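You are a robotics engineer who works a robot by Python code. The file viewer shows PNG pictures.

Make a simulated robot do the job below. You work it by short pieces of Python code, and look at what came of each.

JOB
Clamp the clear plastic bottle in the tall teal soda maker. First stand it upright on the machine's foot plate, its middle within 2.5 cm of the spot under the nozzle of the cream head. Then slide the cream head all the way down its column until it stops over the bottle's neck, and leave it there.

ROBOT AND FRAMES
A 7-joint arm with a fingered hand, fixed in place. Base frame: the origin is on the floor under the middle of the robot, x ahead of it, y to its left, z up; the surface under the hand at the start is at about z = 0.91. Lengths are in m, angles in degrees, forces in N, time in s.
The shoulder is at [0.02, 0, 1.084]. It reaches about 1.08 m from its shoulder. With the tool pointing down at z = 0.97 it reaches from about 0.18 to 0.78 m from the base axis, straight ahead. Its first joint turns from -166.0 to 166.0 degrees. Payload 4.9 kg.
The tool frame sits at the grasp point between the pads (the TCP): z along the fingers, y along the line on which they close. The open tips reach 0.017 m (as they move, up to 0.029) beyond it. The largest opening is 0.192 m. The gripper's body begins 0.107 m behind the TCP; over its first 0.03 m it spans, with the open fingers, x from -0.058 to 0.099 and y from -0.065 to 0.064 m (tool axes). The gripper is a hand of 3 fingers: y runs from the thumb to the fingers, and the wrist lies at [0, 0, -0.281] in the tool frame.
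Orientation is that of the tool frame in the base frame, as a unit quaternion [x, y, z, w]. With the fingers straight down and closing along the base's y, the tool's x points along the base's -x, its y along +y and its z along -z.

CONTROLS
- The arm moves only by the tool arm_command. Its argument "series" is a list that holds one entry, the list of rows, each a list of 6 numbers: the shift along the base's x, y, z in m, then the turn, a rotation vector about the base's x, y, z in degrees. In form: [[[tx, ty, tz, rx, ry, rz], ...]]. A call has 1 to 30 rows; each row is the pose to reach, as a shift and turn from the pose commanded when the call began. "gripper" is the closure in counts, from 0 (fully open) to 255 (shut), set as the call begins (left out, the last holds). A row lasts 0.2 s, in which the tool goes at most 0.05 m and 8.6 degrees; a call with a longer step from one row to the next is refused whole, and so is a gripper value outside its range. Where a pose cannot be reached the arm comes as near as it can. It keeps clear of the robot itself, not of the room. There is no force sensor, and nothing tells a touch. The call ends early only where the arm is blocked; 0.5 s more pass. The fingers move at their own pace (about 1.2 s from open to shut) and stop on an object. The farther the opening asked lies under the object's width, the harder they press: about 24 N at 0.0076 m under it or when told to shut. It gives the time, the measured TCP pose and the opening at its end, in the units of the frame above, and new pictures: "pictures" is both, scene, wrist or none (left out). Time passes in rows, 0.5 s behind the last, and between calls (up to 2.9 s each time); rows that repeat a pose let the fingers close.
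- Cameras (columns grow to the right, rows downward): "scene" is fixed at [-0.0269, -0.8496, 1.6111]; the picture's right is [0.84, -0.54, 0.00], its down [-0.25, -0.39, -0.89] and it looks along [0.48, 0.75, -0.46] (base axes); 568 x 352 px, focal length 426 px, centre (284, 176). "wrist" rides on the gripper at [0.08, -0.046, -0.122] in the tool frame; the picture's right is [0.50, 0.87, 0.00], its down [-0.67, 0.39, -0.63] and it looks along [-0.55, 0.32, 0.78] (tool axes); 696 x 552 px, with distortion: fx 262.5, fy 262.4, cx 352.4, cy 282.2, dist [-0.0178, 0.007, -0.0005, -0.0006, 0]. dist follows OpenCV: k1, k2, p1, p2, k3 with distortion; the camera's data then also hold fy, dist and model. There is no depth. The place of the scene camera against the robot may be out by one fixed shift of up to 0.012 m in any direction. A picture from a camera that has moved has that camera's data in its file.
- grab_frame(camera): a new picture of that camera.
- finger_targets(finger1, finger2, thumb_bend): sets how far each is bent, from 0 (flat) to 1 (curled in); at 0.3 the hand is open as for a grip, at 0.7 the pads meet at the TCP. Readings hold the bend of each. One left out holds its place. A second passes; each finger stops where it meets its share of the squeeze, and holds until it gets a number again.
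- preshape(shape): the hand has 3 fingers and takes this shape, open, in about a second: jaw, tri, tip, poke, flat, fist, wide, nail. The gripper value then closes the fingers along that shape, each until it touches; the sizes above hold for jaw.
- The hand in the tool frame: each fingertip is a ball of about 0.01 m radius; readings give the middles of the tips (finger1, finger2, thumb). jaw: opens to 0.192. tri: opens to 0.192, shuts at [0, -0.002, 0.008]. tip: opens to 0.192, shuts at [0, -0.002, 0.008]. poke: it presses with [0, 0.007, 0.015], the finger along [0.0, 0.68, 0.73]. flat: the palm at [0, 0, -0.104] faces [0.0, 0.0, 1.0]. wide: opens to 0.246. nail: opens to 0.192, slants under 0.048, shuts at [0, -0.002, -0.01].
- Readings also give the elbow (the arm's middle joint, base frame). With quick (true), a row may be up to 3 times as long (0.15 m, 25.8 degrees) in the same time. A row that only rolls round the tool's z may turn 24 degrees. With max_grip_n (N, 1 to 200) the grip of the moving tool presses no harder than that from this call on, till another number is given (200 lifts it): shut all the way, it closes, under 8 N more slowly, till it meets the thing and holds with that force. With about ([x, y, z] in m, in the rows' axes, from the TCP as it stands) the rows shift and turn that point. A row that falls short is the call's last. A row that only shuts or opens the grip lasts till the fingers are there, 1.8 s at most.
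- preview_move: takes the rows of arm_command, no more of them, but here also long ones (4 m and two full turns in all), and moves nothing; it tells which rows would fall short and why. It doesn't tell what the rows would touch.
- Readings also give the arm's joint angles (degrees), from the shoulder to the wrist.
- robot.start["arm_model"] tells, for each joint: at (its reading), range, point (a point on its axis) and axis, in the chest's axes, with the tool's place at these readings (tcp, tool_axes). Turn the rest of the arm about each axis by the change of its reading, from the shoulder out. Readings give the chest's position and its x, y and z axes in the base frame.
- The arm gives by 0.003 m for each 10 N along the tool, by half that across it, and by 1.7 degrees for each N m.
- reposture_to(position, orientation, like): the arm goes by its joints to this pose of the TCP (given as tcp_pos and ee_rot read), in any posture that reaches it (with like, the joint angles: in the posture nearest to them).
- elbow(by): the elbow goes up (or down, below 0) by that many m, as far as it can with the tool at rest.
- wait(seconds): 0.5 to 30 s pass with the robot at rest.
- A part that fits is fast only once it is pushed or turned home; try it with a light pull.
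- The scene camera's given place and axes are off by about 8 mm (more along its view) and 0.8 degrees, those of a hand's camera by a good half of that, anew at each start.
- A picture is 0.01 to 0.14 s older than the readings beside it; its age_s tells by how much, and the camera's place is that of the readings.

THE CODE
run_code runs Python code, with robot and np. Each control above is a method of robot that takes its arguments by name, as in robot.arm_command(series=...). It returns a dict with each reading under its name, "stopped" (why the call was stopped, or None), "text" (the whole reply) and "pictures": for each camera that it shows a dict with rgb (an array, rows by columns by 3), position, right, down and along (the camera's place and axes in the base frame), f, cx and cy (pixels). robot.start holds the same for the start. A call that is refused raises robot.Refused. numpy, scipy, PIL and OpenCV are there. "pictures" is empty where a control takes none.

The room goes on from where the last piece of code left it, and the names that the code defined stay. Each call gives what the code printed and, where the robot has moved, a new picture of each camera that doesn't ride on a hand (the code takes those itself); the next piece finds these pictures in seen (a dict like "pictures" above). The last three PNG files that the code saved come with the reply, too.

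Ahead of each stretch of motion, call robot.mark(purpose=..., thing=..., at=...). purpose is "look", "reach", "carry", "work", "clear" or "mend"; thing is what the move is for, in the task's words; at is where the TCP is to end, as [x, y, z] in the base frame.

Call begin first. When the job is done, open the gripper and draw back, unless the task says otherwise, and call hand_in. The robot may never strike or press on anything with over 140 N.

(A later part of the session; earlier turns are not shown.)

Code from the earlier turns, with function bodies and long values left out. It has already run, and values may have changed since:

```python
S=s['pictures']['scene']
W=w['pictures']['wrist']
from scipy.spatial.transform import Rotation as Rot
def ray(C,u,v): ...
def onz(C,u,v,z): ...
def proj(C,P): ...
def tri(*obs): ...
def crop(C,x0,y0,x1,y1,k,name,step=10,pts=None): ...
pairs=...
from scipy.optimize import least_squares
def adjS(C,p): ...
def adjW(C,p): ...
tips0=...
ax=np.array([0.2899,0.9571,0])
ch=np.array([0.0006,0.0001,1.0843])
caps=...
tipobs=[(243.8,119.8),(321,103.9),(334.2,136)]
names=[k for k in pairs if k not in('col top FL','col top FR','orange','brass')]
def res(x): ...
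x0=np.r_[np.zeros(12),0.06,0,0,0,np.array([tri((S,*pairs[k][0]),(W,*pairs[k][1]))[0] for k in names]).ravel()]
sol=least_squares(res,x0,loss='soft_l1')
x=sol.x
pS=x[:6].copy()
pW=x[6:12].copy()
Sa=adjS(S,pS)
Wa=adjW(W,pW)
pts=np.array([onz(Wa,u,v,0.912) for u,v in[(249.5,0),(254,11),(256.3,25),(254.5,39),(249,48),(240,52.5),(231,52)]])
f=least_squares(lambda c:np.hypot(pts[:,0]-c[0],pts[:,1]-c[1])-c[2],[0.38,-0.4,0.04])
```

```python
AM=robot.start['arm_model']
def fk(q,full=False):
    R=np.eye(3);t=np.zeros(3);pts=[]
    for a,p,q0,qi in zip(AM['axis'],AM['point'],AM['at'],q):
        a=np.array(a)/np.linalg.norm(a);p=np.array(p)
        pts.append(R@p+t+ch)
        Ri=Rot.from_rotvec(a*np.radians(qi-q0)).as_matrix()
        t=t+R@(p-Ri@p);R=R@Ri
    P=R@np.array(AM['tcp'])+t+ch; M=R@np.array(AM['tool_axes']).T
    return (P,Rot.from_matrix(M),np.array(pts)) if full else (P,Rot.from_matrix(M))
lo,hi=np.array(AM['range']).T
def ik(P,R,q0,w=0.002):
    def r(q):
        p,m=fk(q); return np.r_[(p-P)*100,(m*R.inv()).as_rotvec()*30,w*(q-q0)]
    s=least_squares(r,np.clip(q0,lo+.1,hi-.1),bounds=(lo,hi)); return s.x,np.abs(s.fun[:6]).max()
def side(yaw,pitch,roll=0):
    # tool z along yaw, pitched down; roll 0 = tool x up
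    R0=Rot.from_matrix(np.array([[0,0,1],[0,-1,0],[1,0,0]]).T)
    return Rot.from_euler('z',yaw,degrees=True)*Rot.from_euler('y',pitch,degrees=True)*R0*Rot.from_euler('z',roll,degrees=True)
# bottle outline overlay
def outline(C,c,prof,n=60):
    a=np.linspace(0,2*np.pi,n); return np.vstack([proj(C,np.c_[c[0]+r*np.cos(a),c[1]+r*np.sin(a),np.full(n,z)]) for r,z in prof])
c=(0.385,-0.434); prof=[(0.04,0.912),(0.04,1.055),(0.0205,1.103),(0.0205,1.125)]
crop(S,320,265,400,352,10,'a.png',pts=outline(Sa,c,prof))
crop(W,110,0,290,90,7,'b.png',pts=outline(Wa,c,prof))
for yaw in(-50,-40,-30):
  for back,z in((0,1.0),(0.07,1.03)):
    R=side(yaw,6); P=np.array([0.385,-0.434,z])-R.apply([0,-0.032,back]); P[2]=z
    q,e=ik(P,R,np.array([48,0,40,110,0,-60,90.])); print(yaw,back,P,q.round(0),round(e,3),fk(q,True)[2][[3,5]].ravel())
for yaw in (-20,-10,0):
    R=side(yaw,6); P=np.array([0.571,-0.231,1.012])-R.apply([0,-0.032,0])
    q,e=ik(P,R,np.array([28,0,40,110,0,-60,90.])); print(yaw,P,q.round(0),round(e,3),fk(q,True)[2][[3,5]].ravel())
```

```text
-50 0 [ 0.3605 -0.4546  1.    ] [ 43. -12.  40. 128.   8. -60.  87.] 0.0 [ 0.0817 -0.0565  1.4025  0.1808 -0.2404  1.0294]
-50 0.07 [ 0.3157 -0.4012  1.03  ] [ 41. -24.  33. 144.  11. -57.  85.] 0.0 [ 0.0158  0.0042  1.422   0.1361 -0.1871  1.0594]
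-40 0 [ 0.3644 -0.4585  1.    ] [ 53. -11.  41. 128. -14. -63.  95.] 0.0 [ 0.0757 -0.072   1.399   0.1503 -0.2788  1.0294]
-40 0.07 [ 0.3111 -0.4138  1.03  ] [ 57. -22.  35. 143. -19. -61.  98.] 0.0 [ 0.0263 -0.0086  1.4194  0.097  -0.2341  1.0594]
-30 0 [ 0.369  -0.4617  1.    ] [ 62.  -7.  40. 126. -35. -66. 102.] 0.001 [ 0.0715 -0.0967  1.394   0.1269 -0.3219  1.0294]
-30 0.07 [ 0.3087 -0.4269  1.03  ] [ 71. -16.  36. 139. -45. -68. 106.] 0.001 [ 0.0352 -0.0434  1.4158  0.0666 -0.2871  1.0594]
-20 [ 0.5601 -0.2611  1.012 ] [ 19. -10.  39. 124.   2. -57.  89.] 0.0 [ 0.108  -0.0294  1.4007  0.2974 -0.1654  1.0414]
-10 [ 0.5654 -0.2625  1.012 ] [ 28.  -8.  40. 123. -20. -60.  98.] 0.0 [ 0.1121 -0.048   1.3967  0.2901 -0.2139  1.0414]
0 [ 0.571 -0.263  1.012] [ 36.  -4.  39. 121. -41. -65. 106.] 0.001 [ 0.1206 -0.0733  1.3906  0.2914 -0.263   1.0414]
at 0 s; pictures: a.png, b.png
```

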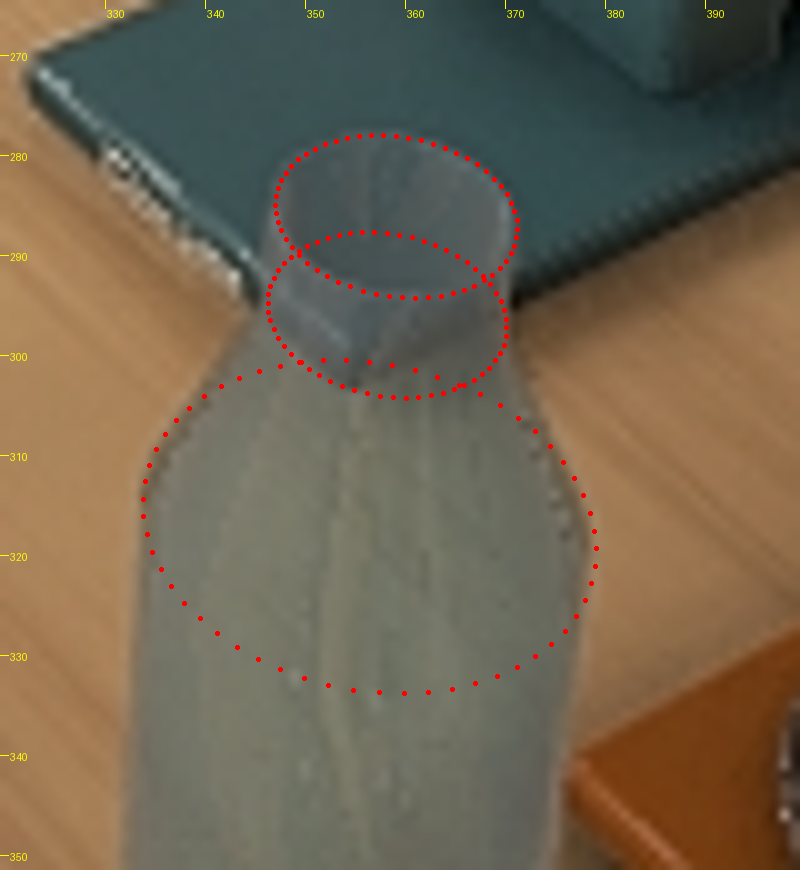

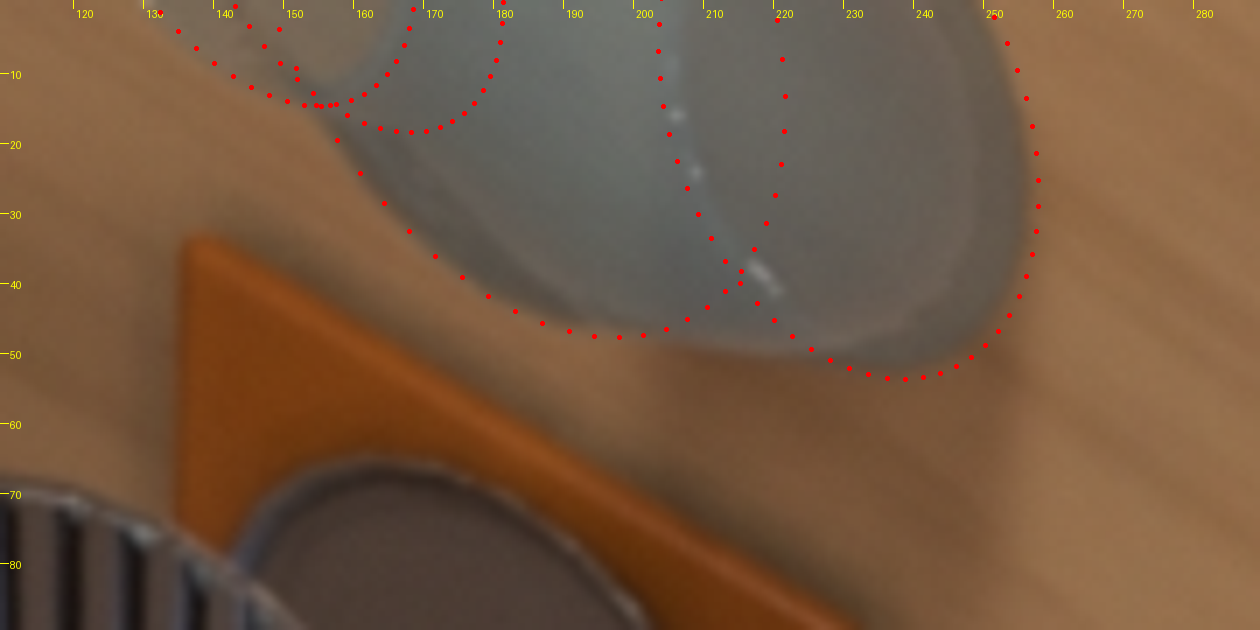

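```python
B=np.array([0.384,-0.4345])
Rg=side(-45,6)
def tcp_for(c,R,z,back=0.0,by=-0.032,bz=0.003):
    P=np.array([c[0],c[1],z])-R.apply([0,by,bz+back]); P[2]=z; return P
Ppre=tcp_for(B,Rg,1.07,back=0.075)
q0=np.array(robot.start['joint angles'])
q1,e=ik(Ppre,Rg,np.array([46,-22,30,135,0,-55,90.]));print(Ppre,q1,e)
tipsT=np.array([[0.092,0.053,0.008],[-0.092,0.053,0.008],[0,-0.106,0.008]])
for s_ in np.linspace(0,1,16):
    q=q0+(q1-q0)*s_;P,R,pts=fk(q,True);T=P+R.apply(tipsT)
    db=[np.hypot(max(np.hypot(*(t[:2]-B))-0.04,0),max(t[2]-1.125,0)) for t in T]
    print(round(s_,2),P,'wrist',pts[5],'tips->bottle',np.round(db,3),'maxx',T[:,0].max().round(3))
cur=robot.start
def rel(P,R,P0,R0): return list(np.array(P)-P0)+list(np.degrees((R*R0.inv()).as_rotvec()))
P0=np.array(cur['tcp_pos']);R0=Rot.from_quat(cur['ee_rot'])
rows=[rel(*fk(q0+(q1-q0)*s_),P0,R0) for s_ in np.linspace(0,1,31)[1:]]
r=robot.preview_move(series=[rows]);print(r['text'])
```

```text
[ 0.3065 -0.4023  1.07  ] [ 48.9118 -33.7523  31.5494 147.      -5.1677 -48.892   92.9924] 0.00028367995559830383
0.0 [ 0.4225 -0.1933  1.3588] wrist [ 0.422  -0.1932  1.6399] tips->bottle [0.343 0.361 0.247] maxx 0.514
0.07 [ 0.4467 -0.2208  1.3277] wrist [ 0.4208 -0.2102  1.6075] tips->bottle [0.31  0.324 0.21 ] maxx 0.55
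0.13 [ 0.4662 -0.2492  1.2977] wrist [ 0.416  -0.2262  1.5733] tips->bottle [0.281 0.289 0.173] maxx 0.572
0.2 [ 0.4807 -0.2778  1.2687] wrist [ 0.4076 -0.2409  1.5376] tips->bottle [0.256 0.256 0.134] maxx 0.581
0.27 [ 0.4902 -0.3058  1.2412] wrist [ 0.3958 -0.2539  1.5008] tips->bottle [0.236 0.224 0.094] maxx 0.576
0.33 [ 0.4947 -0.3325  1.2152] wrist [ 0.3806 -0.2648  1.463 ] tips->bottle [0.22  0.191 0.058] maxx 0.56
0.4 [ 0.4941 -0.3571  1.191 ] wrist [ 0.3622 -0.2734  1.4247] tips->bottle [0.205 0.157 0.034] maxx 0.554
0.47 [ 0.4886 -0.3791  1.1686] wrist [ 0.341  -0.2792  1.386 ] tips->bottle [0.19  0.122 0.035] maxx 0.566
0.53 [ 0.4785 -0.3978  1.1483] wrist [ 0.3172 -0.282   1.3473] tips->bottle [0.171 0.087 0.039] maxx 0.566
0.6 [ 0.4641 -0.4127  1.1302] wrist [ 0.2911 -0.2816  1.3088] tips->bottle [0.148 0.055 0.044] maxx 0.553
0.67 [ 0.4456 -0.4234  1.1142] wrist [ 0.2632 -0.2778  1.2709] tips->bottle [0.12  0.04  0.048] maxx 0.528
0.73 [ 0.4235 -0.4293  1.1006] wrist [ 0.2337 -0.2705  1.2339] tips->bottle [0.089 0.041 0.052] maxx 0.492
0.8 [ 0.3981 -0.4304  1.0893] wrist [ 0.203  -0.2595  1.1979] tips->bottle [0.062 0.048 0.054] maxx 0.447
0.87 [ 0.3698 -0.4263  1.0805] wrist [ 0.1718 -0.2449  1.1634] tips->bottle [0.054 0.056 0.054] maxx 0.429
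0.93 [ 0.3392 -0.4169  1.074 ] wrist [ 0.1402 -0.2265  1.1304] tips->bottle [0.048 0.065 0.054] maxx 0.412
1.0 [ 0.3065 -0.4023  1.07  ] wrist [ 0.1089 -0.2046  1.0994] tips->bottle [0.073 0.076 0.062] maxx 0.387
would fall short: row 24, 25, 26, 27, 28, 29, 30 (row 24: joint 3, 5 at its end (1 is at the shoulder); short by 0.009 m and 209.0 degrees; another posture of the arm reaches the last pose)
fingertips at the last pose, as now bent (base frame): [[0.281, -0.451, 1.16], [0.268, -0.437, 0.979], [0.387, -0.332, 1.07]]
at 0 s; pictures: scene
```

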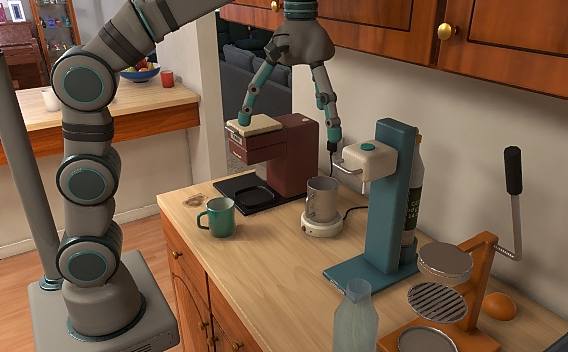

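```python
SH=np.array([0.0206,0.0001])
def inplane(c,z,pitch,back=0,by=-0.032,bz=0.007):
    yaw=-45
    for _ in range(20):
        R=side(yaw,pitch);P=tcp_for(c,R,z,back,by,bz);yaw=np.degrees(np.arctan2(*(P[:2]-SH)[::-1]))
    return P,side(yaw,pitch),yaw
Pg,Rg,yg=inplane(B,1.0,6);print(Pg,yg,np.linalg.norm(Pg[:2]-SH))
rg=np.linalg.norm(Pg[:2]-SH)
az0=np.degrees(np.arctan2(*(P0[:2]-SH)[::-1]));r0=np.linalg.norm(P0[:2]-SH)
roll0=np.degrees((side(az0,90).inv()*R0).as_rotvec());print(az0,r0,roll0)
roll0=roll0[2]-360 if roll0[2]>0 else roll0[2]
def sm(s,a=0,b=1):
    t=np.clip((s-a)/(b-a),0,1);return t*t*(3-2*t)
def trap(s,a=0,b=1,e=0.12):
    t=np.clip((s-a)/(b-a),0,1);v=1/(1-e)
    return np.where(t<e,v*t*t/(2*e),np.where(t>1-e,1-v*(1-t)**2/(2*e),v*(t-e/2)))
def pathA(s):
    az=az0+(yg-az0)*sm(s,0,0.8); r=r0+(rg-0.065-r0)*sm(s,0.3,0.9); z=P0[2]+(1.075-P0[2])*sm(s,0.35,1)
    pitch=90+(6-90)*trap(s,0,0.95); roll=roll0*(1-trap(s,0,0.95))
    return np.r_[SH+r*np.array([np.cos(np.radians(az)),np.sin(np.radians(az))]),z],side(az,pitch,roll)
poses=[pathA(s_) for s_ in np.linspace(0,1,31)]
def steps(poses): return max(np.linalg.norm(a[0]-b[0]) for a,b in zip(poses,poses[1:])),max(np.degrees((a[1]*b[1].inv()).magnitude()) for a,b in zip(poses,poses[1:]))
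print(steps(poses))
tipsT=np.array([[0.061,0.035,0.019],[-0.061,0.035,0.019],[0,-0.106,0.008]])
q=q0
for P,R in poses[::2]:
    T=P+R.apply(tipsT);q,e=ik(P,R,q)
    print(P,q.round(0),round(e,2),np.round([np.hypot(max(np.hypot(*(t[:2]-B))-0.04,0),max(t[2]-1.125,0)) for t in T],3),T[:,0].max().round(3))
rowsA=[rel(P,R,P0,R0) for P,R in poses[1:]]
print(robot.preview_move(series=[rowsA])['text'])
```

```text
[ 0.3542 -0.448   1.    ] -53.33673250064177 0.5586466210707666
-25.83553736298021 0.4460869982413744 [ -0.      -0.     154.1645]
(np.float64(0.023566340803765132), np.float64(10.275640473261628))
[ 0.4221 -0.1943  1.357 ] [  17.   11.  -14.   71.   -0.  112. -107.] 0.0 [0.318 0.33  0.245] 0.483
[ 0.4202 -0.1981  1.357 ] [  17.    9.  -14.   73.   -0.  110. -102.] 0.0 [0.317 0.325 0.244] 0.485
[ 0.4149 -0.2084  1.357 ] [ 18.   4. -13.  79.  -1. 103. -88.] 0.0 [0.315 0.31  0.242] 0.486
[ 0.4064 -0.2238  1.357 ] [ 20.  -2. -13.  86.  -3.  95. -71.] 0.0 [0.307 0.291 0.239] 0.478
[ 0.3949 -0.2426  1.357 ] [ 22.  -8. -13.  92.  -4.  87. -53.] 0.0 [0.296 0.274 0.237] 0.458
[ 0.381  -0.2635  1.357 ] [ 24. -13. -12.  99.  -6.  79. -36.] 0.0 [0.281 0.262 0.233] 0.428
[ 0.3671 -0.2864  1.3523] [ 26. -19. -11. 106.  -8.  71. -18.] 0.0 [0.264 0.25  0.222] 0.419
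[ 0.3535 -0.3102  1.333 ] [ 29. -24. -10. 114. -11.  60.   1.] 0.0 [0.238 0.227 0.197] 0.419
[ 0.3404 -0.3334  1.3024] [ 31. -30.  -8. 124. -15.  48.  22.] 0.0 [0.207 0.192 0.163] 0.41
[ 0.3286 -0.3547  1.2639] [ 34. -36.  -4. 135. -22.  34.  46.] 0.0 [0.174 0.15  0.126] 0.394
[ 0.3193 -0.3727  1.2214] [ 38. -43.   5. 143. -39.  19.  78.] 0.0 [0.143 0.109 0.094] 0.373
[ 0.3137 -0.3859  1.1784] [ 44. -74.  50. 131. -60.   9. 114.] 0.0 [0.111 0.081 0.073] 0.368
[ 0.3133 -0.3931  1.1387] [ 53. -84.  63. 131. -90.   0. 157.] 1.9 [0.078 0.071 0.062] 0.39
[ 0.3151 -0.3955  1.1057] [ 38. -50.  37. 138.  33. -29.  56.] 0.01 [0.053 0.057 0.059] 0.403
[ 0.3154 -0.3959  1.0833] [ 37. -50.  45. 137.  27. -38.  69.] 0.0 [0.045 0.05  0.058] 0.405
[ 0.3154 -0.3959  1.075 ] [ 37. -50.  46. 136.  26. -40.  71.] 0.0 [0.043 0.05  0.058] 0.405
would fall short: row 21, 23, 24, 25, 26, 27, 28, 29, 30 (row 21: the arm would meet the robot's body; short by 0.022 m and 337.0 degrees; another posture of the arm reaches the last pose)
fingertips at the last pose, as now bent (base frame): [[0.283, -0.44, 1.165], [0.272, -0.425, 0.984], [0.405, -0.338, 1.075]]
at 0 s; pictures: scene
```

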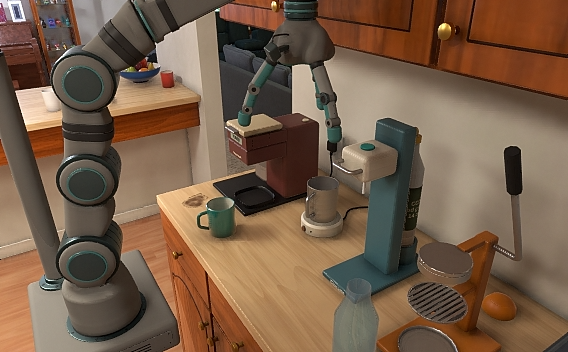

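```python
y0=-16.85
def uv(yaw): a=np.radians(yaw);return np.array([np.cos(a),np.sin(a)]),np.array([-np.sin(a),np.cos(a)])
u_,v_=uv(y0);OFF=(P0[:2]-SH)@v_;r0=(P0[:2]-SH)@u_;print(OFF,r0)
def inplane(c,z,pitch,back=0,by=-0.032,bz=0.007):
    yaw=-45
    for _ in range(20):
        R=side(yaw,pitch);P=tcp_for(c,R,z,back,by,bz);d=P[:2]-SH
        yaw=np.degrees(np.arctan2(d[1],d[0])-np.arcsin(OFF/np.linalg.norm(d)))
    return P,side(yaw,pitch),yaw
Pg,Rg,yg=inplane(B,1.0,6);rg=(Pg[:2]-SH)@uv(yg)[0];print(Pg,yg,rg)
roll0=np.degrees((side(y0,90).inv()*R0).as_rotvec())[2]-360;print(roll0)
def pathA(s,back=0.06,zend=1.075):
    az=y0+(yg-y0)*sm(s,0,0.8); r=r0+(rg-back-r0)*sm(s,0.1,0.7); z=P0[2]+(zend-P0[2])*sm(s,0.35,1)
    pitch=90+(6-90)*trap(s,0,1,0.08); roll=roll0*(1-trap(s,0,1,0.08));u_,v_=uv(az)
    return np.r_[SH+r*u_+OFF*v_,z],side(az,pitch,roll)
poses=[pathA(s_) for s_ in np.linspace(0,1,31)]
print(steps(poses))
q=q0
for P,R in poses[::2]:
    T=P+R.apply(tipsT);q,e=ik(P,R,q)
    print(P,q.round(0),round(e,2),np.round([np.hypot(max(np.hypot(*(t[:2]-B))-0.04,0),max(t[2]-1.125,0)) for t in T],3),T[:,0].max().round(3))
rowsA=[rel(P,R,P0,R0) for P,R in poses[1:]]
print(robot.preview_move(series=[rowsA])['text'])
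```

```text
-0.06967216345825616 0.44061252778268345
[ 0.3561 -0.4516  1.    ] -46.28571532736736 0.5582971618785235
-196.85
(np.float64(0.023800100290666266), np.float64(9.280484717697188))
[ 0.4221 -0.1943  1.357 ] [  17.   11.  -14.   71.   -0.  112. -107.] 0.0 [0.318 0.33  0.245] 0.483
[ 0.4201 -0.1983  1.357 ] [  18.    9.  -14.   73.    0.  109. -101.] 0.0 [0.318 0.324 0.243] 0.485
[ 0.4149 -0.2096  1.357 ] [ 19.   4. -13.  79.   0. 102. -87.] 0.0 [0.315 0.31  0.239] 0.487
[ 0.4092 -0.2274  1.357 ] [ 22.  -1. -13.  85.   0.  95. -73.] 0.0 [0.306 0.292 0.234] 0.481
[ 0.4026 -0.2504  1.357 ] [ 25.  -5. -13.  89.   0.  88. -59.] 0.0 [0.293 0.274 0.227] 0.468
[ 0.3944 -0.2769  1.357 ] [ 28.  -9. -12.  94.   0.  80. -44.] 0.0 [0.277 0.26  0.219] 0.446
[ 0.3841 -0.305   1.3523] [ 32. -13. -12. 100.   0.  72. -30.] 0.0 [0.259 0.247 0.204] 0.43
[ 0.3717 -0.333   1.333 ] [ 35. -18. -10. 107.   0.  62. -16.] 0.0 [0.232 0.225 0.177] 0.432
[ 0.3577 -0.3588  1.3024] [ 39. -23.  -8. 116.   0.  50.  -2.] 0.0 [0.2   0.19  0.141] 0.425
[ 0.3432 -0.3805  1.2639] [ 42. -27.  -5. 125.   0.  36.  12.] 0.0 [0.167 0.145 0.105] 0.411
[ 0.3295 -0.3964  1.2214] [ 44. -31.  -2. 134.   1.  22.  26.] 0.0 [0.136 0.104 0.077] 0.391
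[ 0.3187 -0.4052  1.1784] [ 46. -33.   1. 142.   2.   7.  39.] 0.0 [0.104 0.077 0.065] 0.368
[ 0.3146 -0.4082  1.1387] [ 47. -35.   8. 147.  -2.  -9.  58.] 0.0 [0.073 0.073 0.058] 0.369
[ 0.3146 -0.4082  1.1057] [ 47. -36.  19. 147.  -1. -25.  71.] 0.0 [0.045 0.065 0.056] 0.386
[ 0.3146 -0.4082  1.0833] [ 47. -33.  26. 147.  -1. -41.  84.] 0.0 [0.037 0.052 0.055] 0.395
[ 0.3146 -0.4082  1.075 ] [ 47. -31.  29. 146.  -0. -48.  90.] 0.0 [0.04  0.046 0.055] 0.397
would fall short: row 20, 21, 22, 23, 24, 25, 26, 27, 28, 29, 30 (row 20: the arm would meet the robot's body; short by 0.007 m and 3.0 degrees; another posture of the arm reaches the last pose)
fingertips at the last pose, as now bent (base frame): [[0.288, -0.456, 1.165], [0.275, -0.443, 0.984], [0.397, -0.34, 1.075]]
at 0 s; pictures: scene
```

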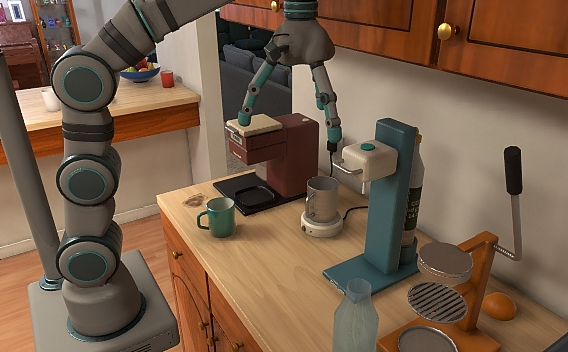

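```python
print('mast',[onz(Sa,52,283,z) for z in (0.86,0.88,0.9)], onz(Sa,90,318,0.88))
def mk(back,zend,pend=6,n=30,zs=0.45,r_a=0.1,r_b=0.8):
    def f(s):
        az=y0+(yg-y0)*sm(s,0,0.7); r=r0+(rg-back-r0)*sm(s,r_a,r_b); z=P0[2]+(zend-P0[2])*sm(s,zs,1)
        pitch=90+(pend-90)*trap(s,0,1,0.08); roll=roll0*(1-trap(s,0,1,0.08));u_,v_=uv(az)
        return np.r_[SH+r*u_+OFF*v_,z],side(az,pitch,roll)
    return [f(s_) for s_ in np.linspace(0,1,n+1)]
for back,zend in((0.03,1.1),(0.0,1.15),(0,1.22),(-0.02,1.22)):
    poses=mk(back,zend)
    print(back,zend,robot.preview_move(series=[[rel(P,R,P0,R0) for P,R in poses[1:]]])['text'])
```

```text
mast [array([-0.0796,  0.2385,  0.86  ]), array([-0.0782,  0.21  ,  0.88  ]), array([-0.0767,  0.1815,  0.9   ])] [-0.0174  0.0261  0.88  ]
0.03 1.1 would fall short: row 18, 19, 20, 21, 22, 23, 24, 25, 26, 27, 28, 29, 30 (row 18: the arm would meet the robot's body; short by 0.004 m and 2.0 degrees; another posture of the arm reaches the last pose)
fingertips at the last pose, as now bent (base frame): [[0.309, -0.478, 1.19], [0.296, -0.464, 1.009], [0.417, -0.361, 1.1]]
0.0 1.15 would fall short: row 23, 24, 25, 26, 27, 28, 29, 30 (row 23: joint 3, 7 at its end (1 is at the shoulder); short by 0.004 m and 99.0 degrees; another posture of the arm reaches the last pose)
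fingertips at the last pose, as now bent (base frame): [[0.33, -0.5, 1.24], [0.317, -0.486, 1.059], [0.438, -0.383, 1.15]]
0 1.22 would fall short: row 22, 23, 24, 25, 26, 27, 28, 29, 30 (row 22: the arm would meet the robot's body; short by 0.005 m and 3.0 degrees; another posture of the arm reaches the last pose)
fingertips at the last pose, as now bent (base frame): [[0.33, -0.5, 1.31], [0.317, -0.486, 1.129], [0.438, -0.383, 1.22]]
-0.02 1.22 would fall short: row 23, 24, 25, 26, 27, 28, 29, 30 (row 23: joint 7 at its end (1 is at the shoulder); short by 0.003 m and 110.0 degrees; another posture of the arm reaches the last pose)
fingertips at the last pose, as now bent (base frame): [[0.344, -0.514, 1.31], [0.331, -0.5, 1.129], [0.452, -0.397, 1.22]]
at 0 s; pictures: scene
```

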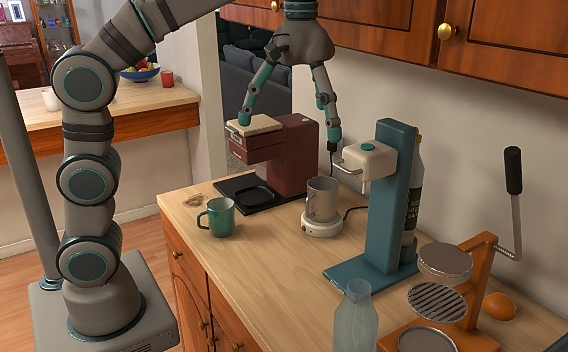

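```python
from scipy.spatial.transform import Slerp
N=np.array([0.571,-0.231])
for yaw in(-35,-30,-25,-20):
    R=side(yaw,6)
    for back,z in((0.06,1.075),(0,1.0)):
        P=tcp_for(B,R,z,back,bz=0.007);q,e=ik(P,R,np.array([70,-5,20,120,145,60,-80.]));print(yaw,back,P,q.round(0),round(e,3),fk(q,True)[2][[3,5]].ravel())
for yaw in(-10,-5,0):
    R=side(yaw,6);P=tcp_for(N,R,1.012,0,bz=0.007);q,e=ik(P,R,np.array([50,-5,20,120,145,60,-80.]));print(yaw,P,q.round(0),round(e,3),fk(q,True)[2][[3,5]].ravel())
Rg=side(-25,6);Ppre=tcp_for(B,Rg,1.075,0.06,bz=0.007);q1,e=ik(Ppre,Rg,np.array([70,-5,20,120,145,60,-80.]))
for s_ in np.linspace(0,1,11):
    q=q0+(q1-q0)*s_;P,R,pts=fk(q,True);print(round(s_,1),P,R.apply([0,0,1]),pts[5])
```

```text
-35 0.06 [ 0.3111 -0.4225  1.075 ] [ 84. -13.  17. 136. 120.  60. -56.] 0.0 [ 0.0216 -0.01    1.4385  0.0821 -0.2621  1.1043]
-35 0 [ 0.3599 -0.4567  1.    ] [ 78.   2.  25. 124. 131.  64. -69.] 0.0 [ 0.0473 -0.1234  1.4071  0.131  -0.2963  1.0294]
-30 0.06 [ 0.3103 -0.4289  1.075 ] [ 86. -10.  17. 132. 113.  64. -53.] 0.0 [ 0.0229 -0.0325  1.4371  0.0682 -0.2891  1.1043]
-30 0 [ 0.362  -0.4587  1.    ] [ 79.   5.  24. 121. 124.  66. -66.] 0.0 [ 0.0462 -0.1354  1.4036  0.1199 -0.3189  1.0294]
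-25 0.06 [ 0.3101 -0.4353  1.075 ] [ 87.  -6.  17. 127. 107.  67. -50.] 0.0 [ 0.0234 -0.0554  1.4342  0.0567 -0.3172  1.1043]
-25 0 [ 0.3642 -0.4606  1.    ] [ 80.   8.  23. 118. 118.  67. -62.] 0.0 [ 0.0457 -0.148   1.3992  0.1108 -0.3424  1.0294]
-20 0.06 [ 0.3104 -0.4418  1.075 ] [ 88.  -2.  17. 122. 102.  71. -48.] 0.0 [ 0.0234 -0.0783  1.4299  0.0477 -0.3461  1.1043]
-20 0 [ 0.3665 -0.4622  1.    ] [ 81.  10.  22. 114. 112.  69. -59.] 0.001 [ 0.046  -0.1609  1.394   0.1038 -0.3665  1.0294]
-10 [ 0.5586 -0.2613  1.012 ] [ 47.   3.  24. 122. 136.  61. -69.] 0.0 [ 0.1066 -0.0934  1.408   0.2833 -0.2127  1.0414]
-5 [ 0.5613 -0.2623  1.012 ] [ 49.   5.  23. 119. 128.  62. -65.] 0.0 [ 0.111  -0.1043  1.4047  0.2828 -0.2379  1.0414]
0 [ 0.564 -0.263  1.012] [ 50.   8.  22. 116. 121.  64. -61.] 0.0 [ 0.1163 -0.1155  1.4005  0.2845 -0.263   1.0414]
0.0 [ 0.4225 -0.1933  1.3588] [ 0.0018 -0.0005 -1.    ] [ 0.422  -0.1932  1.6399]
0.1 [ 0.4257 -0.1983  1.3042] [ 0.0296  0.1813 -0.983 ] [ 0.4174 -0.2493  1.5805]
0.2 [ 0.4266 -0.2006  1.2572] [ 0.1016  0.355  -0.9293] [ 0.3981 -0.3004  1.5184]
0.3 [ 0.428  -0.2032  1.2195] [ 0.2199  0.4971 -0.8394] [ 0.3662 -0.343   1.4555]
0.4 [ 0.4307 -0.2105  1.1912] [ 0.3777  0.5834 -0.719 ] [ 0.3245 -0.3746  1.3933]
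0.5 [ 0.4334 -0.2265  1.1708] [ 0.5583  0.5943 -0.579 ] [ 0.2765 -0.3935  1.3335]
0.6 [ 0.4329 -0.2537  1.1554] [ 0.7368  0.5186 -0.4337] [ 0.2258 -0.3995  1.2773]
0.7 [ 0.4244 -0.2924  1.1416] [ 0.8844  0.358  -0.2995] [ 0.1758 -0.393   1.2258]
0.8 [ 0.4031 -0.3397  1.1257] [ 0.9731  0.1278 -0.1919] [ 0.1296 -0.3757  1.1796]
0.9 [ 0.3654 -0.39    1.1043] [ 0.9818 -0.1439 -0.124 ] [ 0.0894 -0.3496  1.1391]
1.0 [ 0.3101 -0.4353  1.075 ] [ 0.9013 -0.4203 -0.1045] [ 0.0567 -0.3172  1.1043]
at 0 s; pictures: none, as the robot has not moved
```

```python
def handpts(Rf=0.07,Rt=0.106):
    pts=[]
    for d,Rr in (((0.866,0.5),Rf),((-0.866,0.5),Rf),((0,-1),Rt)):
        for t in np.linspace(0,1,6):
            r=0.05+(Rr-0.05)*min(1,t/0.8); pts.append([d[0]*r,d[1]*r,-0.107+t*0.125,0.016])
    pts+=[[0,0,-0.15,0.065],[0.08,-0.046,-0.125,0.025],[0,0,-0.22,0.04],[0,0,-0.281,0.06]]
    return np.array(pts)
def dbox(p,lo_,hi_): return np.linalg.norm(np.maximum(0,np.maximum(np.array(lo_)-p,p-np.array(hi_))),axis=-1)
def dcyl(p,c,r,z0,z1): return np.hypot(np.maximum(np.hypot(p[:,0]-c[0],p[:,1]-c[1])-r,0),np.maximum(0,np.maximum(z0-p[:,2],p[:,2]-z1)))
def clear(P,R,H,Bc=None):
    Bc=B if Bc is None else Bc
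    p=P+R.apply(H[:,:3]);r=H[:,3]
    return dict(bottle=(np.minimum(dcyl(p,Bc,0.04,.9,1.08),dcyl(p,Bc,0.03,.9,1.137))-r).min().round(3),head=(dbox(p,[.495,-.277,1.2],[.64,-.185,1.275])-r).min().round(3),
      col=(dbox(p,[.632,-.277,.9],[.75,-.185,1.32])-r).min().round(3),press=(dcyl(p,(.54,-.485),.065,.9,1.16)-r).min().round(3),table=(p[:,2]-r-.91).min().round(3))
H=handpts()
Rg=side(-25,6);Ppre=tcp_for(B,Rg,1.05,0.075,bz=0.007);q1,e=ik(Ppre,Rg,np.array([70,-5,20,120,145,60,-80.]))
def bez(pts,t):
    pts=[np.array(p,float) for p in pts]
    while len(pts)>1: pts=[a+(b-a)*t for a,b in zip(pts,pts[1:])]
    return pts[0]
n=28
def fA(s):
    so=float(trap(s,0,0.95,0.1));t=float(trap(s,0,1,0.15))
    R=fk(q0+(q1-q0)*so)[1]*Rot.from_rotvec((fk(q0)[1].inv()*R0).as_rotvec()*(1-so))
    return bez([P0,[0.38,-0.28,1.30],[0.285,-0.41,1.18],Ppre],t),R
poses=[fA(s_) for s_ in np.linspace(0,1,n+1)];print(steps(poses),Ppre)
q=q0
for P,R in poses[::2]:
    q,e=ik(P,R,q);print(P,q.round(0),round(e,2),{k:float(v) for k,v in clear(P,R,H).items()})
Pg=tcp_for(B,Rg,1.0,0,bz=0.007)
rowsA=[rel(P,R,P0,R0) for P,R in poses[1:]]
print(robot.preview_move(series=[rowsA+[rel(Pg,Rg,P0,R0),rel(tcp_for(N,side(-5,6),1.012,0,bz=0.007),side(-5,6),P0,R0)]])['text'])
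```

```text
(np.float64(0.019022210567453235), np.float64(9.778984714493774)) [ 0.2966 -0.429   1.05  ]
[ 0.4221 -0.1943  1.357 ] [  17.   11.  -14.   71.   -0.  112. -107.] 0.0 {'bottle': 0.214, 'head': 0.054, 'col': 0.137, 'press': 0.22, 'table': 0.413}
[ 0.4195 -0.1995  1.3535] [  20.   12.  -14.   70.    3.  113. -106.] 0.0 {'bottle': 0.203, 'head': 0.05, 'col': 0.136, 'press': 0.214, 'table': 0.403}
[ 0.4111 -0.2156  1.3421] [  27.   13.  -12.   68.   12.  115. -102.] 0.05 {'bottle': 0.173, 'head': 0.042, 'col': 0.139, 'press': 0.199, 'table': 0.376}
[ 0.3978 -0.2393  1.3241] [ 36.  14. -12.  70.  22. 115. -98.] 0.2 {'bottle': 0.139, 'head': 0.034, 'col': 0.148, 'press': 0.189, 'table': 0.343}
[ 0.3835 -0.2638  1.3038] [ 45.  15. -12.  73.  31. 115. -93.] 0.11 {'bottle': 0.113, 'head': 0.03, 'col': 0.161, 'press': 0.189, 'table': 0.309}
[ 0.3685 -0.2886  1.2814] [ 54.  16. -11.  76.  39. 114. -87.] 0.0 {'bottle': 0.1, 'head': 0.043, 'col': 0.177, 'press': 0.171, 'table': 0.276}
[ 0.3536 -0.3131  1.257 ] [ 62.  15.  -8.  81.  47. 111. -82.] 0.0 {'bottle': 0.101, 'head': 0.08, 'col': 0.204, 'press': 0.138, 'table': 0.246}
[ 0.3392 -0.3367  1.2309] [ 69.  14.  -6.  87.  54. 108. -77.] 0.0 {'bottle': 0.073, 'head': 0.121, 'col': 0.237, 'press': 0.112, 'table': 0.218}
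[ 0.326  -0.3589  1.2032] [ 76.  13.  -3.  94.  61. 103. -71.] 0.0 {'bottle': 0.032, 'head': 0.137, 'col': 0.271, 'press': 0.103, 'table': 0.195}
[ 0.3144 -0.3791  1.1742] [ 81.  11.  -0. 101.  68.  97. -66.] 0.0 {'bottle': -0.005, 'head': 0.153, 'col': 0.282, 'press': 0.115, 'table': 0.176}
[ 0.3052 -0.3968  1.144 ] [ 86.   8.   2. 109.  76.  91. -62.] 0.0 {'bottle': 0.014, 'head': 0.179, 'col': 0.301, 'press': 0.133, 'table': 0.161}
[ 0.2988 -0.4114  1.1129] [ 89.   6.   5. 118.  85.  83. -58.] 0.0 {'bottle': 0.025, 'head': 0.206, 'col': 0.303, 'press': 0.143, 'table': 0.139}
[ 0.2958 -0.4224  1.081 ] [ 90.   2.   8. 127.  97.  75. -55.] 0.0 {'bottle': 0.029, 'head': 0.195, 'col': 0.28, 'press': 0.149, 'table': 0.098}
[ 0.296  -0.4278  1.0578] [ 90.   1.  10. 132. 106.  70. -54.] 0.0 {'bottle': 0.041, 'head': 0.194, 'col': 0.267, 'press': 0.154, 'table': 0.07}
[ 0.2966 -0.429   1.05  ] [ 90.   2.  10. 132. 107.  70. -55.] 0.0 {'bottle': 0.04, 'head': 0.198, 'col': 0.266, 'press': 0.152, 'table': 0.062}
would fall short: row 5, 6, 7, 8, 24, 25, 26, 27, 28, 29, 30 (row 5: joint 6 at its end (1 is at the shoulder); short by 0.014 m and 6.0 degrees; another posture of the arm reaches the last pose)
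fingertips at the last pose, as now bent (base frame): [[0.574, -0.315, 1.102], [0.555, -0.314, 0.921], [0.578, -0.156, 1.012]]
at 0 s; pictures: scene
```

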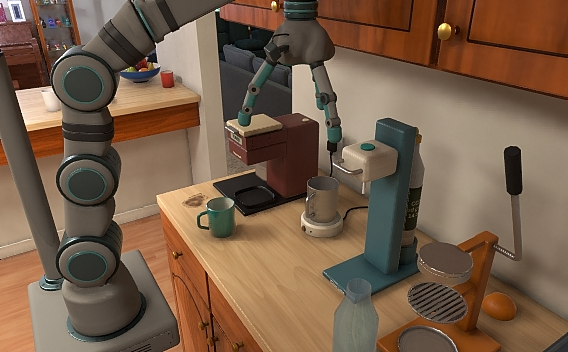

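```python
def clear_raw(P,R,H,Bc=None):
    Bc=B if Bc is None else Bc
    p=P+R.apply(H[:,:3]);r=H[:,3]
    return np.array([(np.minimum(dcyl(p,Bc,0.04,.9,1.08),dcyl(p,Bc,0.03,.9,1.137))-r).min(),(dbox(p,[.495,-.277,1.2],[.64,-.185,1.275])-r).min(),
      (dcyl(p,(.54,-.485),.065,.9,1.16)-r).min()])
def optpath(qa,qb,H,marg=(0.035,0.05,0.05)):
    ts=np.linspace(0,1,21)
    def qs(x,ts):
        c1=qa+(qb-qa)/3+x[:7];c2=qa+2*(qb-qa)/3+x[7:]
        return [bez([qa,c1,c2,qb],t) for t in ts]
    def r(x):
        out=[];Ps=[];Rs=[]
        for t,q in zip(ts,qs(x,ts)):
            P,R=fk(q);Ps.append(P);Rs.append(R)
            out+=list(np.maximum(0,np.array(marg)-clear_raw(P,R,H))*300)+[max(0,q[5]-(112-25*min(t,.2)))*0.5]+list(np.maximum(0,lo+3-q))+list(np.maximum(0,q-hi+3))
        out+=list(np.diff(Ps,axis=0).ravel()*40)+[(a*b.inv()).magnitude()*8 for a,b in zip(Rs,Rs[1:])]+list(x*0.015)
        return np.array(out)
    s=least_squares(r,np.zeros(14),max_nfev=40);return lambda t:qs(s.x,[t])[0]
Rg=side(-25,6);Ppre=tcp_for(B,Rg,1.05,0.07,bz=0.007);q1,e=ik(Ppre,Rg,np.array([70,-5,20,120,145,60,-80.]))
qf=optpath(q0,q1,H)
def resample(f,n,e=0.1,wr=0.25):
    ts=np.linspace(0,1,200);ps=[f(t) for t in ts]
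    d=np.r_[0,np.cumsum([np.hypot(np.linalg.norm(a[0]-b[0]),wr*(a[1]*b[1].inv()).magnitude()) for a,b in zip(ps,ps[1:])])]
    return [f(np.interp(float(trap(s,0,1,e))*d[-1],d,ts)) for s in np.linspace(0,1,n+1)]
dP0=P0-fk(q0)[0];dR0=(fk(q0)[1].inv()*R0).as_rotvec()
def fA(t):
    P,R=fk(qf(t));return P+dP0*(1-t),R*Rot.from_rotvec(dR0*(1-t))
poses=resample(fA,29);print(steps(poses))
for t in np.linspace(0,1,11):
    P,R=fA(t);print(P,qf(t).round(0),clear_raw(P,R,H).round(3))
rowsA=[rel(P,R,P0,R0) for P,R in poses[1:]]
print(robot.preview_move(series=[rowsA+[rel(tcp_for(B,Rg,1.0,0,bz=0.007),Rg,P0,R0)]])['text'])
```

```text
(np.float64(0.01963611476281249), np.float64(7.758290114443523))
[ 0.4221 -0.1943  1.357 ] [  17.   11.  -14.   71.    0.  112. -107.] [0.214 0.054 0.22 ]
[ 0.3946 -0.2126  1.3373] [  30.    7.  -12.   76.   15.  109. -101.] [0.169 0.049 0.208]
[ 0.3687 -0.2318  1.3131] [ 42.   3. -10.  82.  27. 107. -95.] [0.141 0.051 0.214]
[ 0.3447 -0.2522  1.2847] [ 54.  -0.  -7.  89.  38. 105. -89.] [0.135 0.065 0.209]
[ 0.3234 -0.2735  1.2537] [ 65.  -3.  -3.  96.  48. 102. -85.] [0.136 0.097 0.178]
[ 0.3058 -0.2955  1.2219] [ 75.  -4.   0. 103.  58.  99. -80.] [0.085 0.138 0.158]
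[ 0.2928 -0.3188  1.1902] [ 83.  -5.   5. 110.  67.  95. -75.] [0.045 0.159 0.155]
[ 0.2849 -0.3444  1.1585] [ 89.  -6.   9. 116.  76.  91. -70.] [0.035 0.171 0.164]
[ 0.2825 -0.3726  1.1257] [ 92.  -6.  13. 121.  86.  85. -65.] [0.036 0.196 0.172]
[ 0.2869 -0.4024  1.0899] [ 92.  -5.  16. 125.  96.  78. -60.] [0.037 0.202 0.162]
[ 0.3011 -0.4311  1.05  ] [ 89.  -3.  19. 127. 108.  69. -54.] [0.037 0.196 0.147]
would fall short: row 25, 26, 27, 28, 29, 30 (row 25: the arm would meet the robot's body; short by 0.004 m and 84.0 degrees; another posture of the arm reaches the last pose)
fingertips at the last pose, as now bent (base frame): [[0.358, -0.515, 1.09], [0.34, -0.507, 0.909], [0.416, -0.367, 1.0]]
at 0 s; pictures: scene
```

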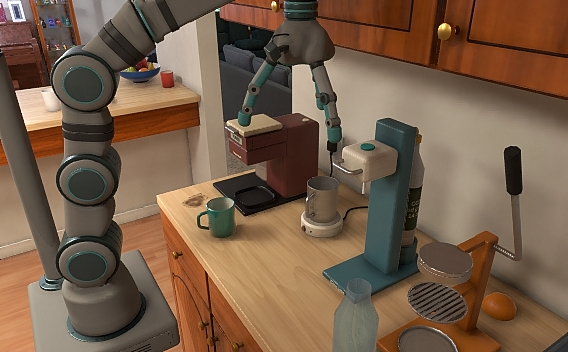

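```python
def mkrows(poses,P0,R0):
    rows=[];prev=np.zeros(3)
    for P,R in poses:
        v=np.degrees((R*R0.inv()).as_rotvec());a=np.linalg.norm(v)
        if a>1e-6:
            v2=v*(a-360)/a
            if np.linalg.norm(v2-prev)<np.linalg.norm(v-prev): v=v2
        prev=v;rows.append([float(t) for t in np.r_[np.array(P)-P0,v]])
    return rows
Pg=tcp_for(B,Rg,1.0,0,bz=0.007);Rp=side(-5,6);Pp=tcp_for(N,Rp,1.012,0,bz=0.007)
rowsA=mkrows(poses[1:],P0,R0);print(np.array(rowsA)[-8:]);print(np.linalg.norm(np.diff(np.array(rowsA)[:,3:],axis=0),axis=1).max())
print(robot.preview_move(series=[mkrows(poses[2::2]+[poses[-1],(Pg,Rg),(Pg+[0,0,.03],Rg),(Pp+[-.1,0,.01],Rp),(Pp,Rp),(Pp+[-.1,0,0],Rp)],P0,R0)])['text'])
```

```text
[[  -0.1396   -0.173    -0.2252  102.5866  -28.5673 -117.0662]
 [  -0.1393   -0.1844   -0.2385  108.0247  -29.4501 -122.216 ]
 [  -0.1379   -0.1961   -0.2523  113.4092  -30.0577 -127.3531]
 [  -0.1352   -0.2079   -0.2669  118.6964  -30.3313 -132.5071]
 [  -0.1311   -0.2196   -0.2821  123.8373  -30.2137 -137.7087]
 [  -0.1261   -0.2293   -0.2957  128.1031  -29.7575 -142.2427]
 [  -0.1224   -0.235    -0.3042  130.5826  -29.3103 -145.0006]
 [  -0.121    -0.2368   -0.307   131.3932  -29.1308 -145.9258]]
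7.75834199198798
every row is in reach
fingertips at the last pose, as now bent (base frame): [[0.474, -0.315, 1.102], [0.455, -0.314, 0.921], [0.478, -0.156, 1.012]]
at 0 s; pictures: scene
```

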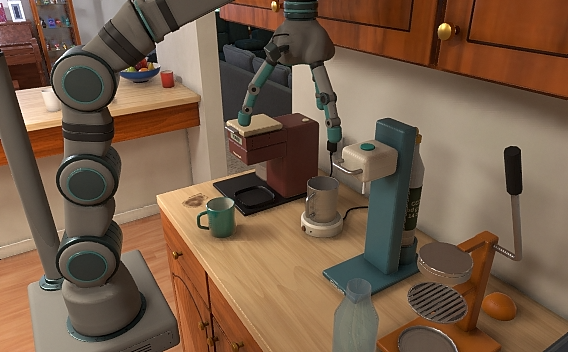

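```python
Hd=np.array([0.500,-0.231,1.238])
for roll in(-90,90):
  for pitch in (10,25,40):
    R=side(0,pitch,roll);out=[]
    for d in([-0.06,0,0],[0,0,0],[0,0,-0.08]):
        q,e=ik(Hd+d,R,np.array([55,0,10,115,100,55,-50+roll]));out.append((q.round(0).astype(int).tolist(),round(e,2)))
    print(roll,pitch,out)
    seq=poses[4::4]+[poses[-1],(Pg,Rg),(Pp+[-.1,0,.01],Rp),(Pp,Rp),(Pp+[-.1,0,0],Rp),(Pp+[-.13,0,.1],side(-3,(6+pitch)/2,roll/2)),(Hd+[-.06,0,0],R),(Hd,R),(Hd+[0,0,-.08],R),(Hd+[-.08,0,-.08],R)]
    print(robot.preview_move(series=[mkrows(seq,P0,R0)])['text'].split('\n')[0],len(seq))
```

```text
-90 10 [([58, -27, 0, 132, 88, 57, -102], np.float64(0.0)), ([49, -21, 1, 127, 92, 48, -104], np.float64(0.0)), ([51, -16, 6, 130, 102, 52, -121], np.float64(0.0))]
would fall short: row 14 (row 14: the arm would meet the robot's body; short by 0.016 m and 6.0 degrees; another posture of the arm reaches the last pose) 17
-90 25 [([48, -26, -3, 126, 62, 50, -76], np.float64(0.0)), ([40, -20, -3, 121, 61, 42, -73], np.float64(0.0)), ([42, -17, 0, 126, 74, 40, -91], np.float64(0.0))]
would fall short: row 14, 15, 17 (row 14: the arm would meet the robot's body; short by 0.039 m and 14.0 degrees; no clear posture reaches the last pose from here; it does with the tool turned by [0.0, 15.0, 0.0] degrees about the base axes) 17
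-90 40 [([38, -23, -4, 118, 37, 52, -52], np.float64(0.0)), ([32, -16, -3, 113, 34, 47, -47], np.float64(0.0)), ([33, -15, -1, 120, 41, 39, -57], np.float64(0.0))]
every row is in reach 17
90 10 [([58, -27, 0, 132, 88, 57, 78], np.float64(0.0)), ([49, -21, 1, 127, 92, 48, 76], np.float64(0.0)), ([51, -16, 6, 130, 102, 52, 59], np.float64(0.0))]
would fall short: row 14 (row 14: the arm would meet the robot's body; short by 0.01 m and 4.0 degrees; no clear posture reaches the last pose from here; it does with the tool turned by [0.0, -15.0, 0.0] degrees about the base axes) 17
90 25 [([48, -26, -3, 126, 62, 50, 104], np.float64(0.0)), ([40, -20, -3, 121, 61, 42, 107], np.float64(0.0)), ([42, -17, 0, 126, 74, 40, 89], np.float64(0.0))]
would fall short: row 14, 15, 17 (row 14: the arm would meet the robot's body; short by 0.036 m and 19.0 degrees; no clear posture reaches the last pose from here; it does with the tool turned by [0.0, -15.0, 0.0] degrees about the base axes) 17
90 40 [([38, -23, -4, 118, 37, 52, 128], np.float64(0.0)), ([32, -16, -3, 113, 34, 47, 133], np.float64(0.0)), ([33, -15, -1, 120, 41, 39, 123], np.float64(0.0))]
every row is in reach 17
at 0 s; pictures: scene
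```

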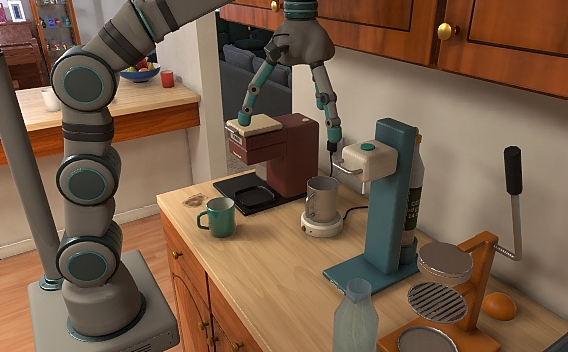

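```python
def show(r):
    for k in('clock','stopped','tcp_pos','ee_rot','opening','bend','fingertips','joint angles'): print(k,r.get(k))
robot.mark(purpose='reach',thing='clear plastic bottle',at=[float(t) for t in Pg])
r=robot.finger_targets(finger1=0.45,finger2=0.45,thumb_bend=0.3);show(r)
r=robot.arm_command(series=[rowsA],pictures='both');show(r)
Pc,Rc=poses[-1]
print('err',np.array(r['tcp_pos'])-Pc,np.degrees((Rot.from_quat(r['ee_rot'])*Rc.inv()).as_rotvec()))
r1=r;S1=robot.grab_frame(camera='scene')['pictures']['scene'];W1=robot.grab_frame(camera='wrist')['pictures']['wrist']
crop(W1,0,0,696,552,2,'a.png',step=50,pts=outline(adjW(W1,pW),B,prof))
crop(S1,0,0,568,352,3,'b.png',step=50,pts=proj(Sa,np.array(r['tcp_pos'])+Rot.from_quat(r['ee_rot']).apply(r['fingertips'])))
```

```text
clock 1.3
stopped None
tcp_pos [0.4221, -0.1943, 1.357]
ee_rot [0.0, 1.0, 0.0, 0.0]
opening 0.1489
bend [0.39, 0.39, 0.31]
fingertips [[0.0724, 0.0407, 0.0108], [-0.072, 0.041, 0.0113], [-0.0001, -0.106, 0.0085]]
joint angles [16.9, 10.9, -13.7, 70.7, 0.0, 112.0, -106.9]
clock 7.5
stopped None
tcp_pos [0.2999, -0.4295, 1.0506]
ee_rot [0.725, -0.161, 0.653, 0.147]
opening 0.1411
bend [0.45, 0.45, 0.3]
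fingertips [[0.061, 0.0351, 0.008], [-0.0606, 0.0355, 0.0073], [-0.0003, -0.1093, 0.0077]]
joint angles [88.8, -0.3, 13.7, 129.7, 107.9, 69.6, -55.1]
err [-0.0012  0.0016  0.0006] [-0.1724  0.0206 -0.189 ]
at 8 s; pictures: scene, a.png, b.png
```

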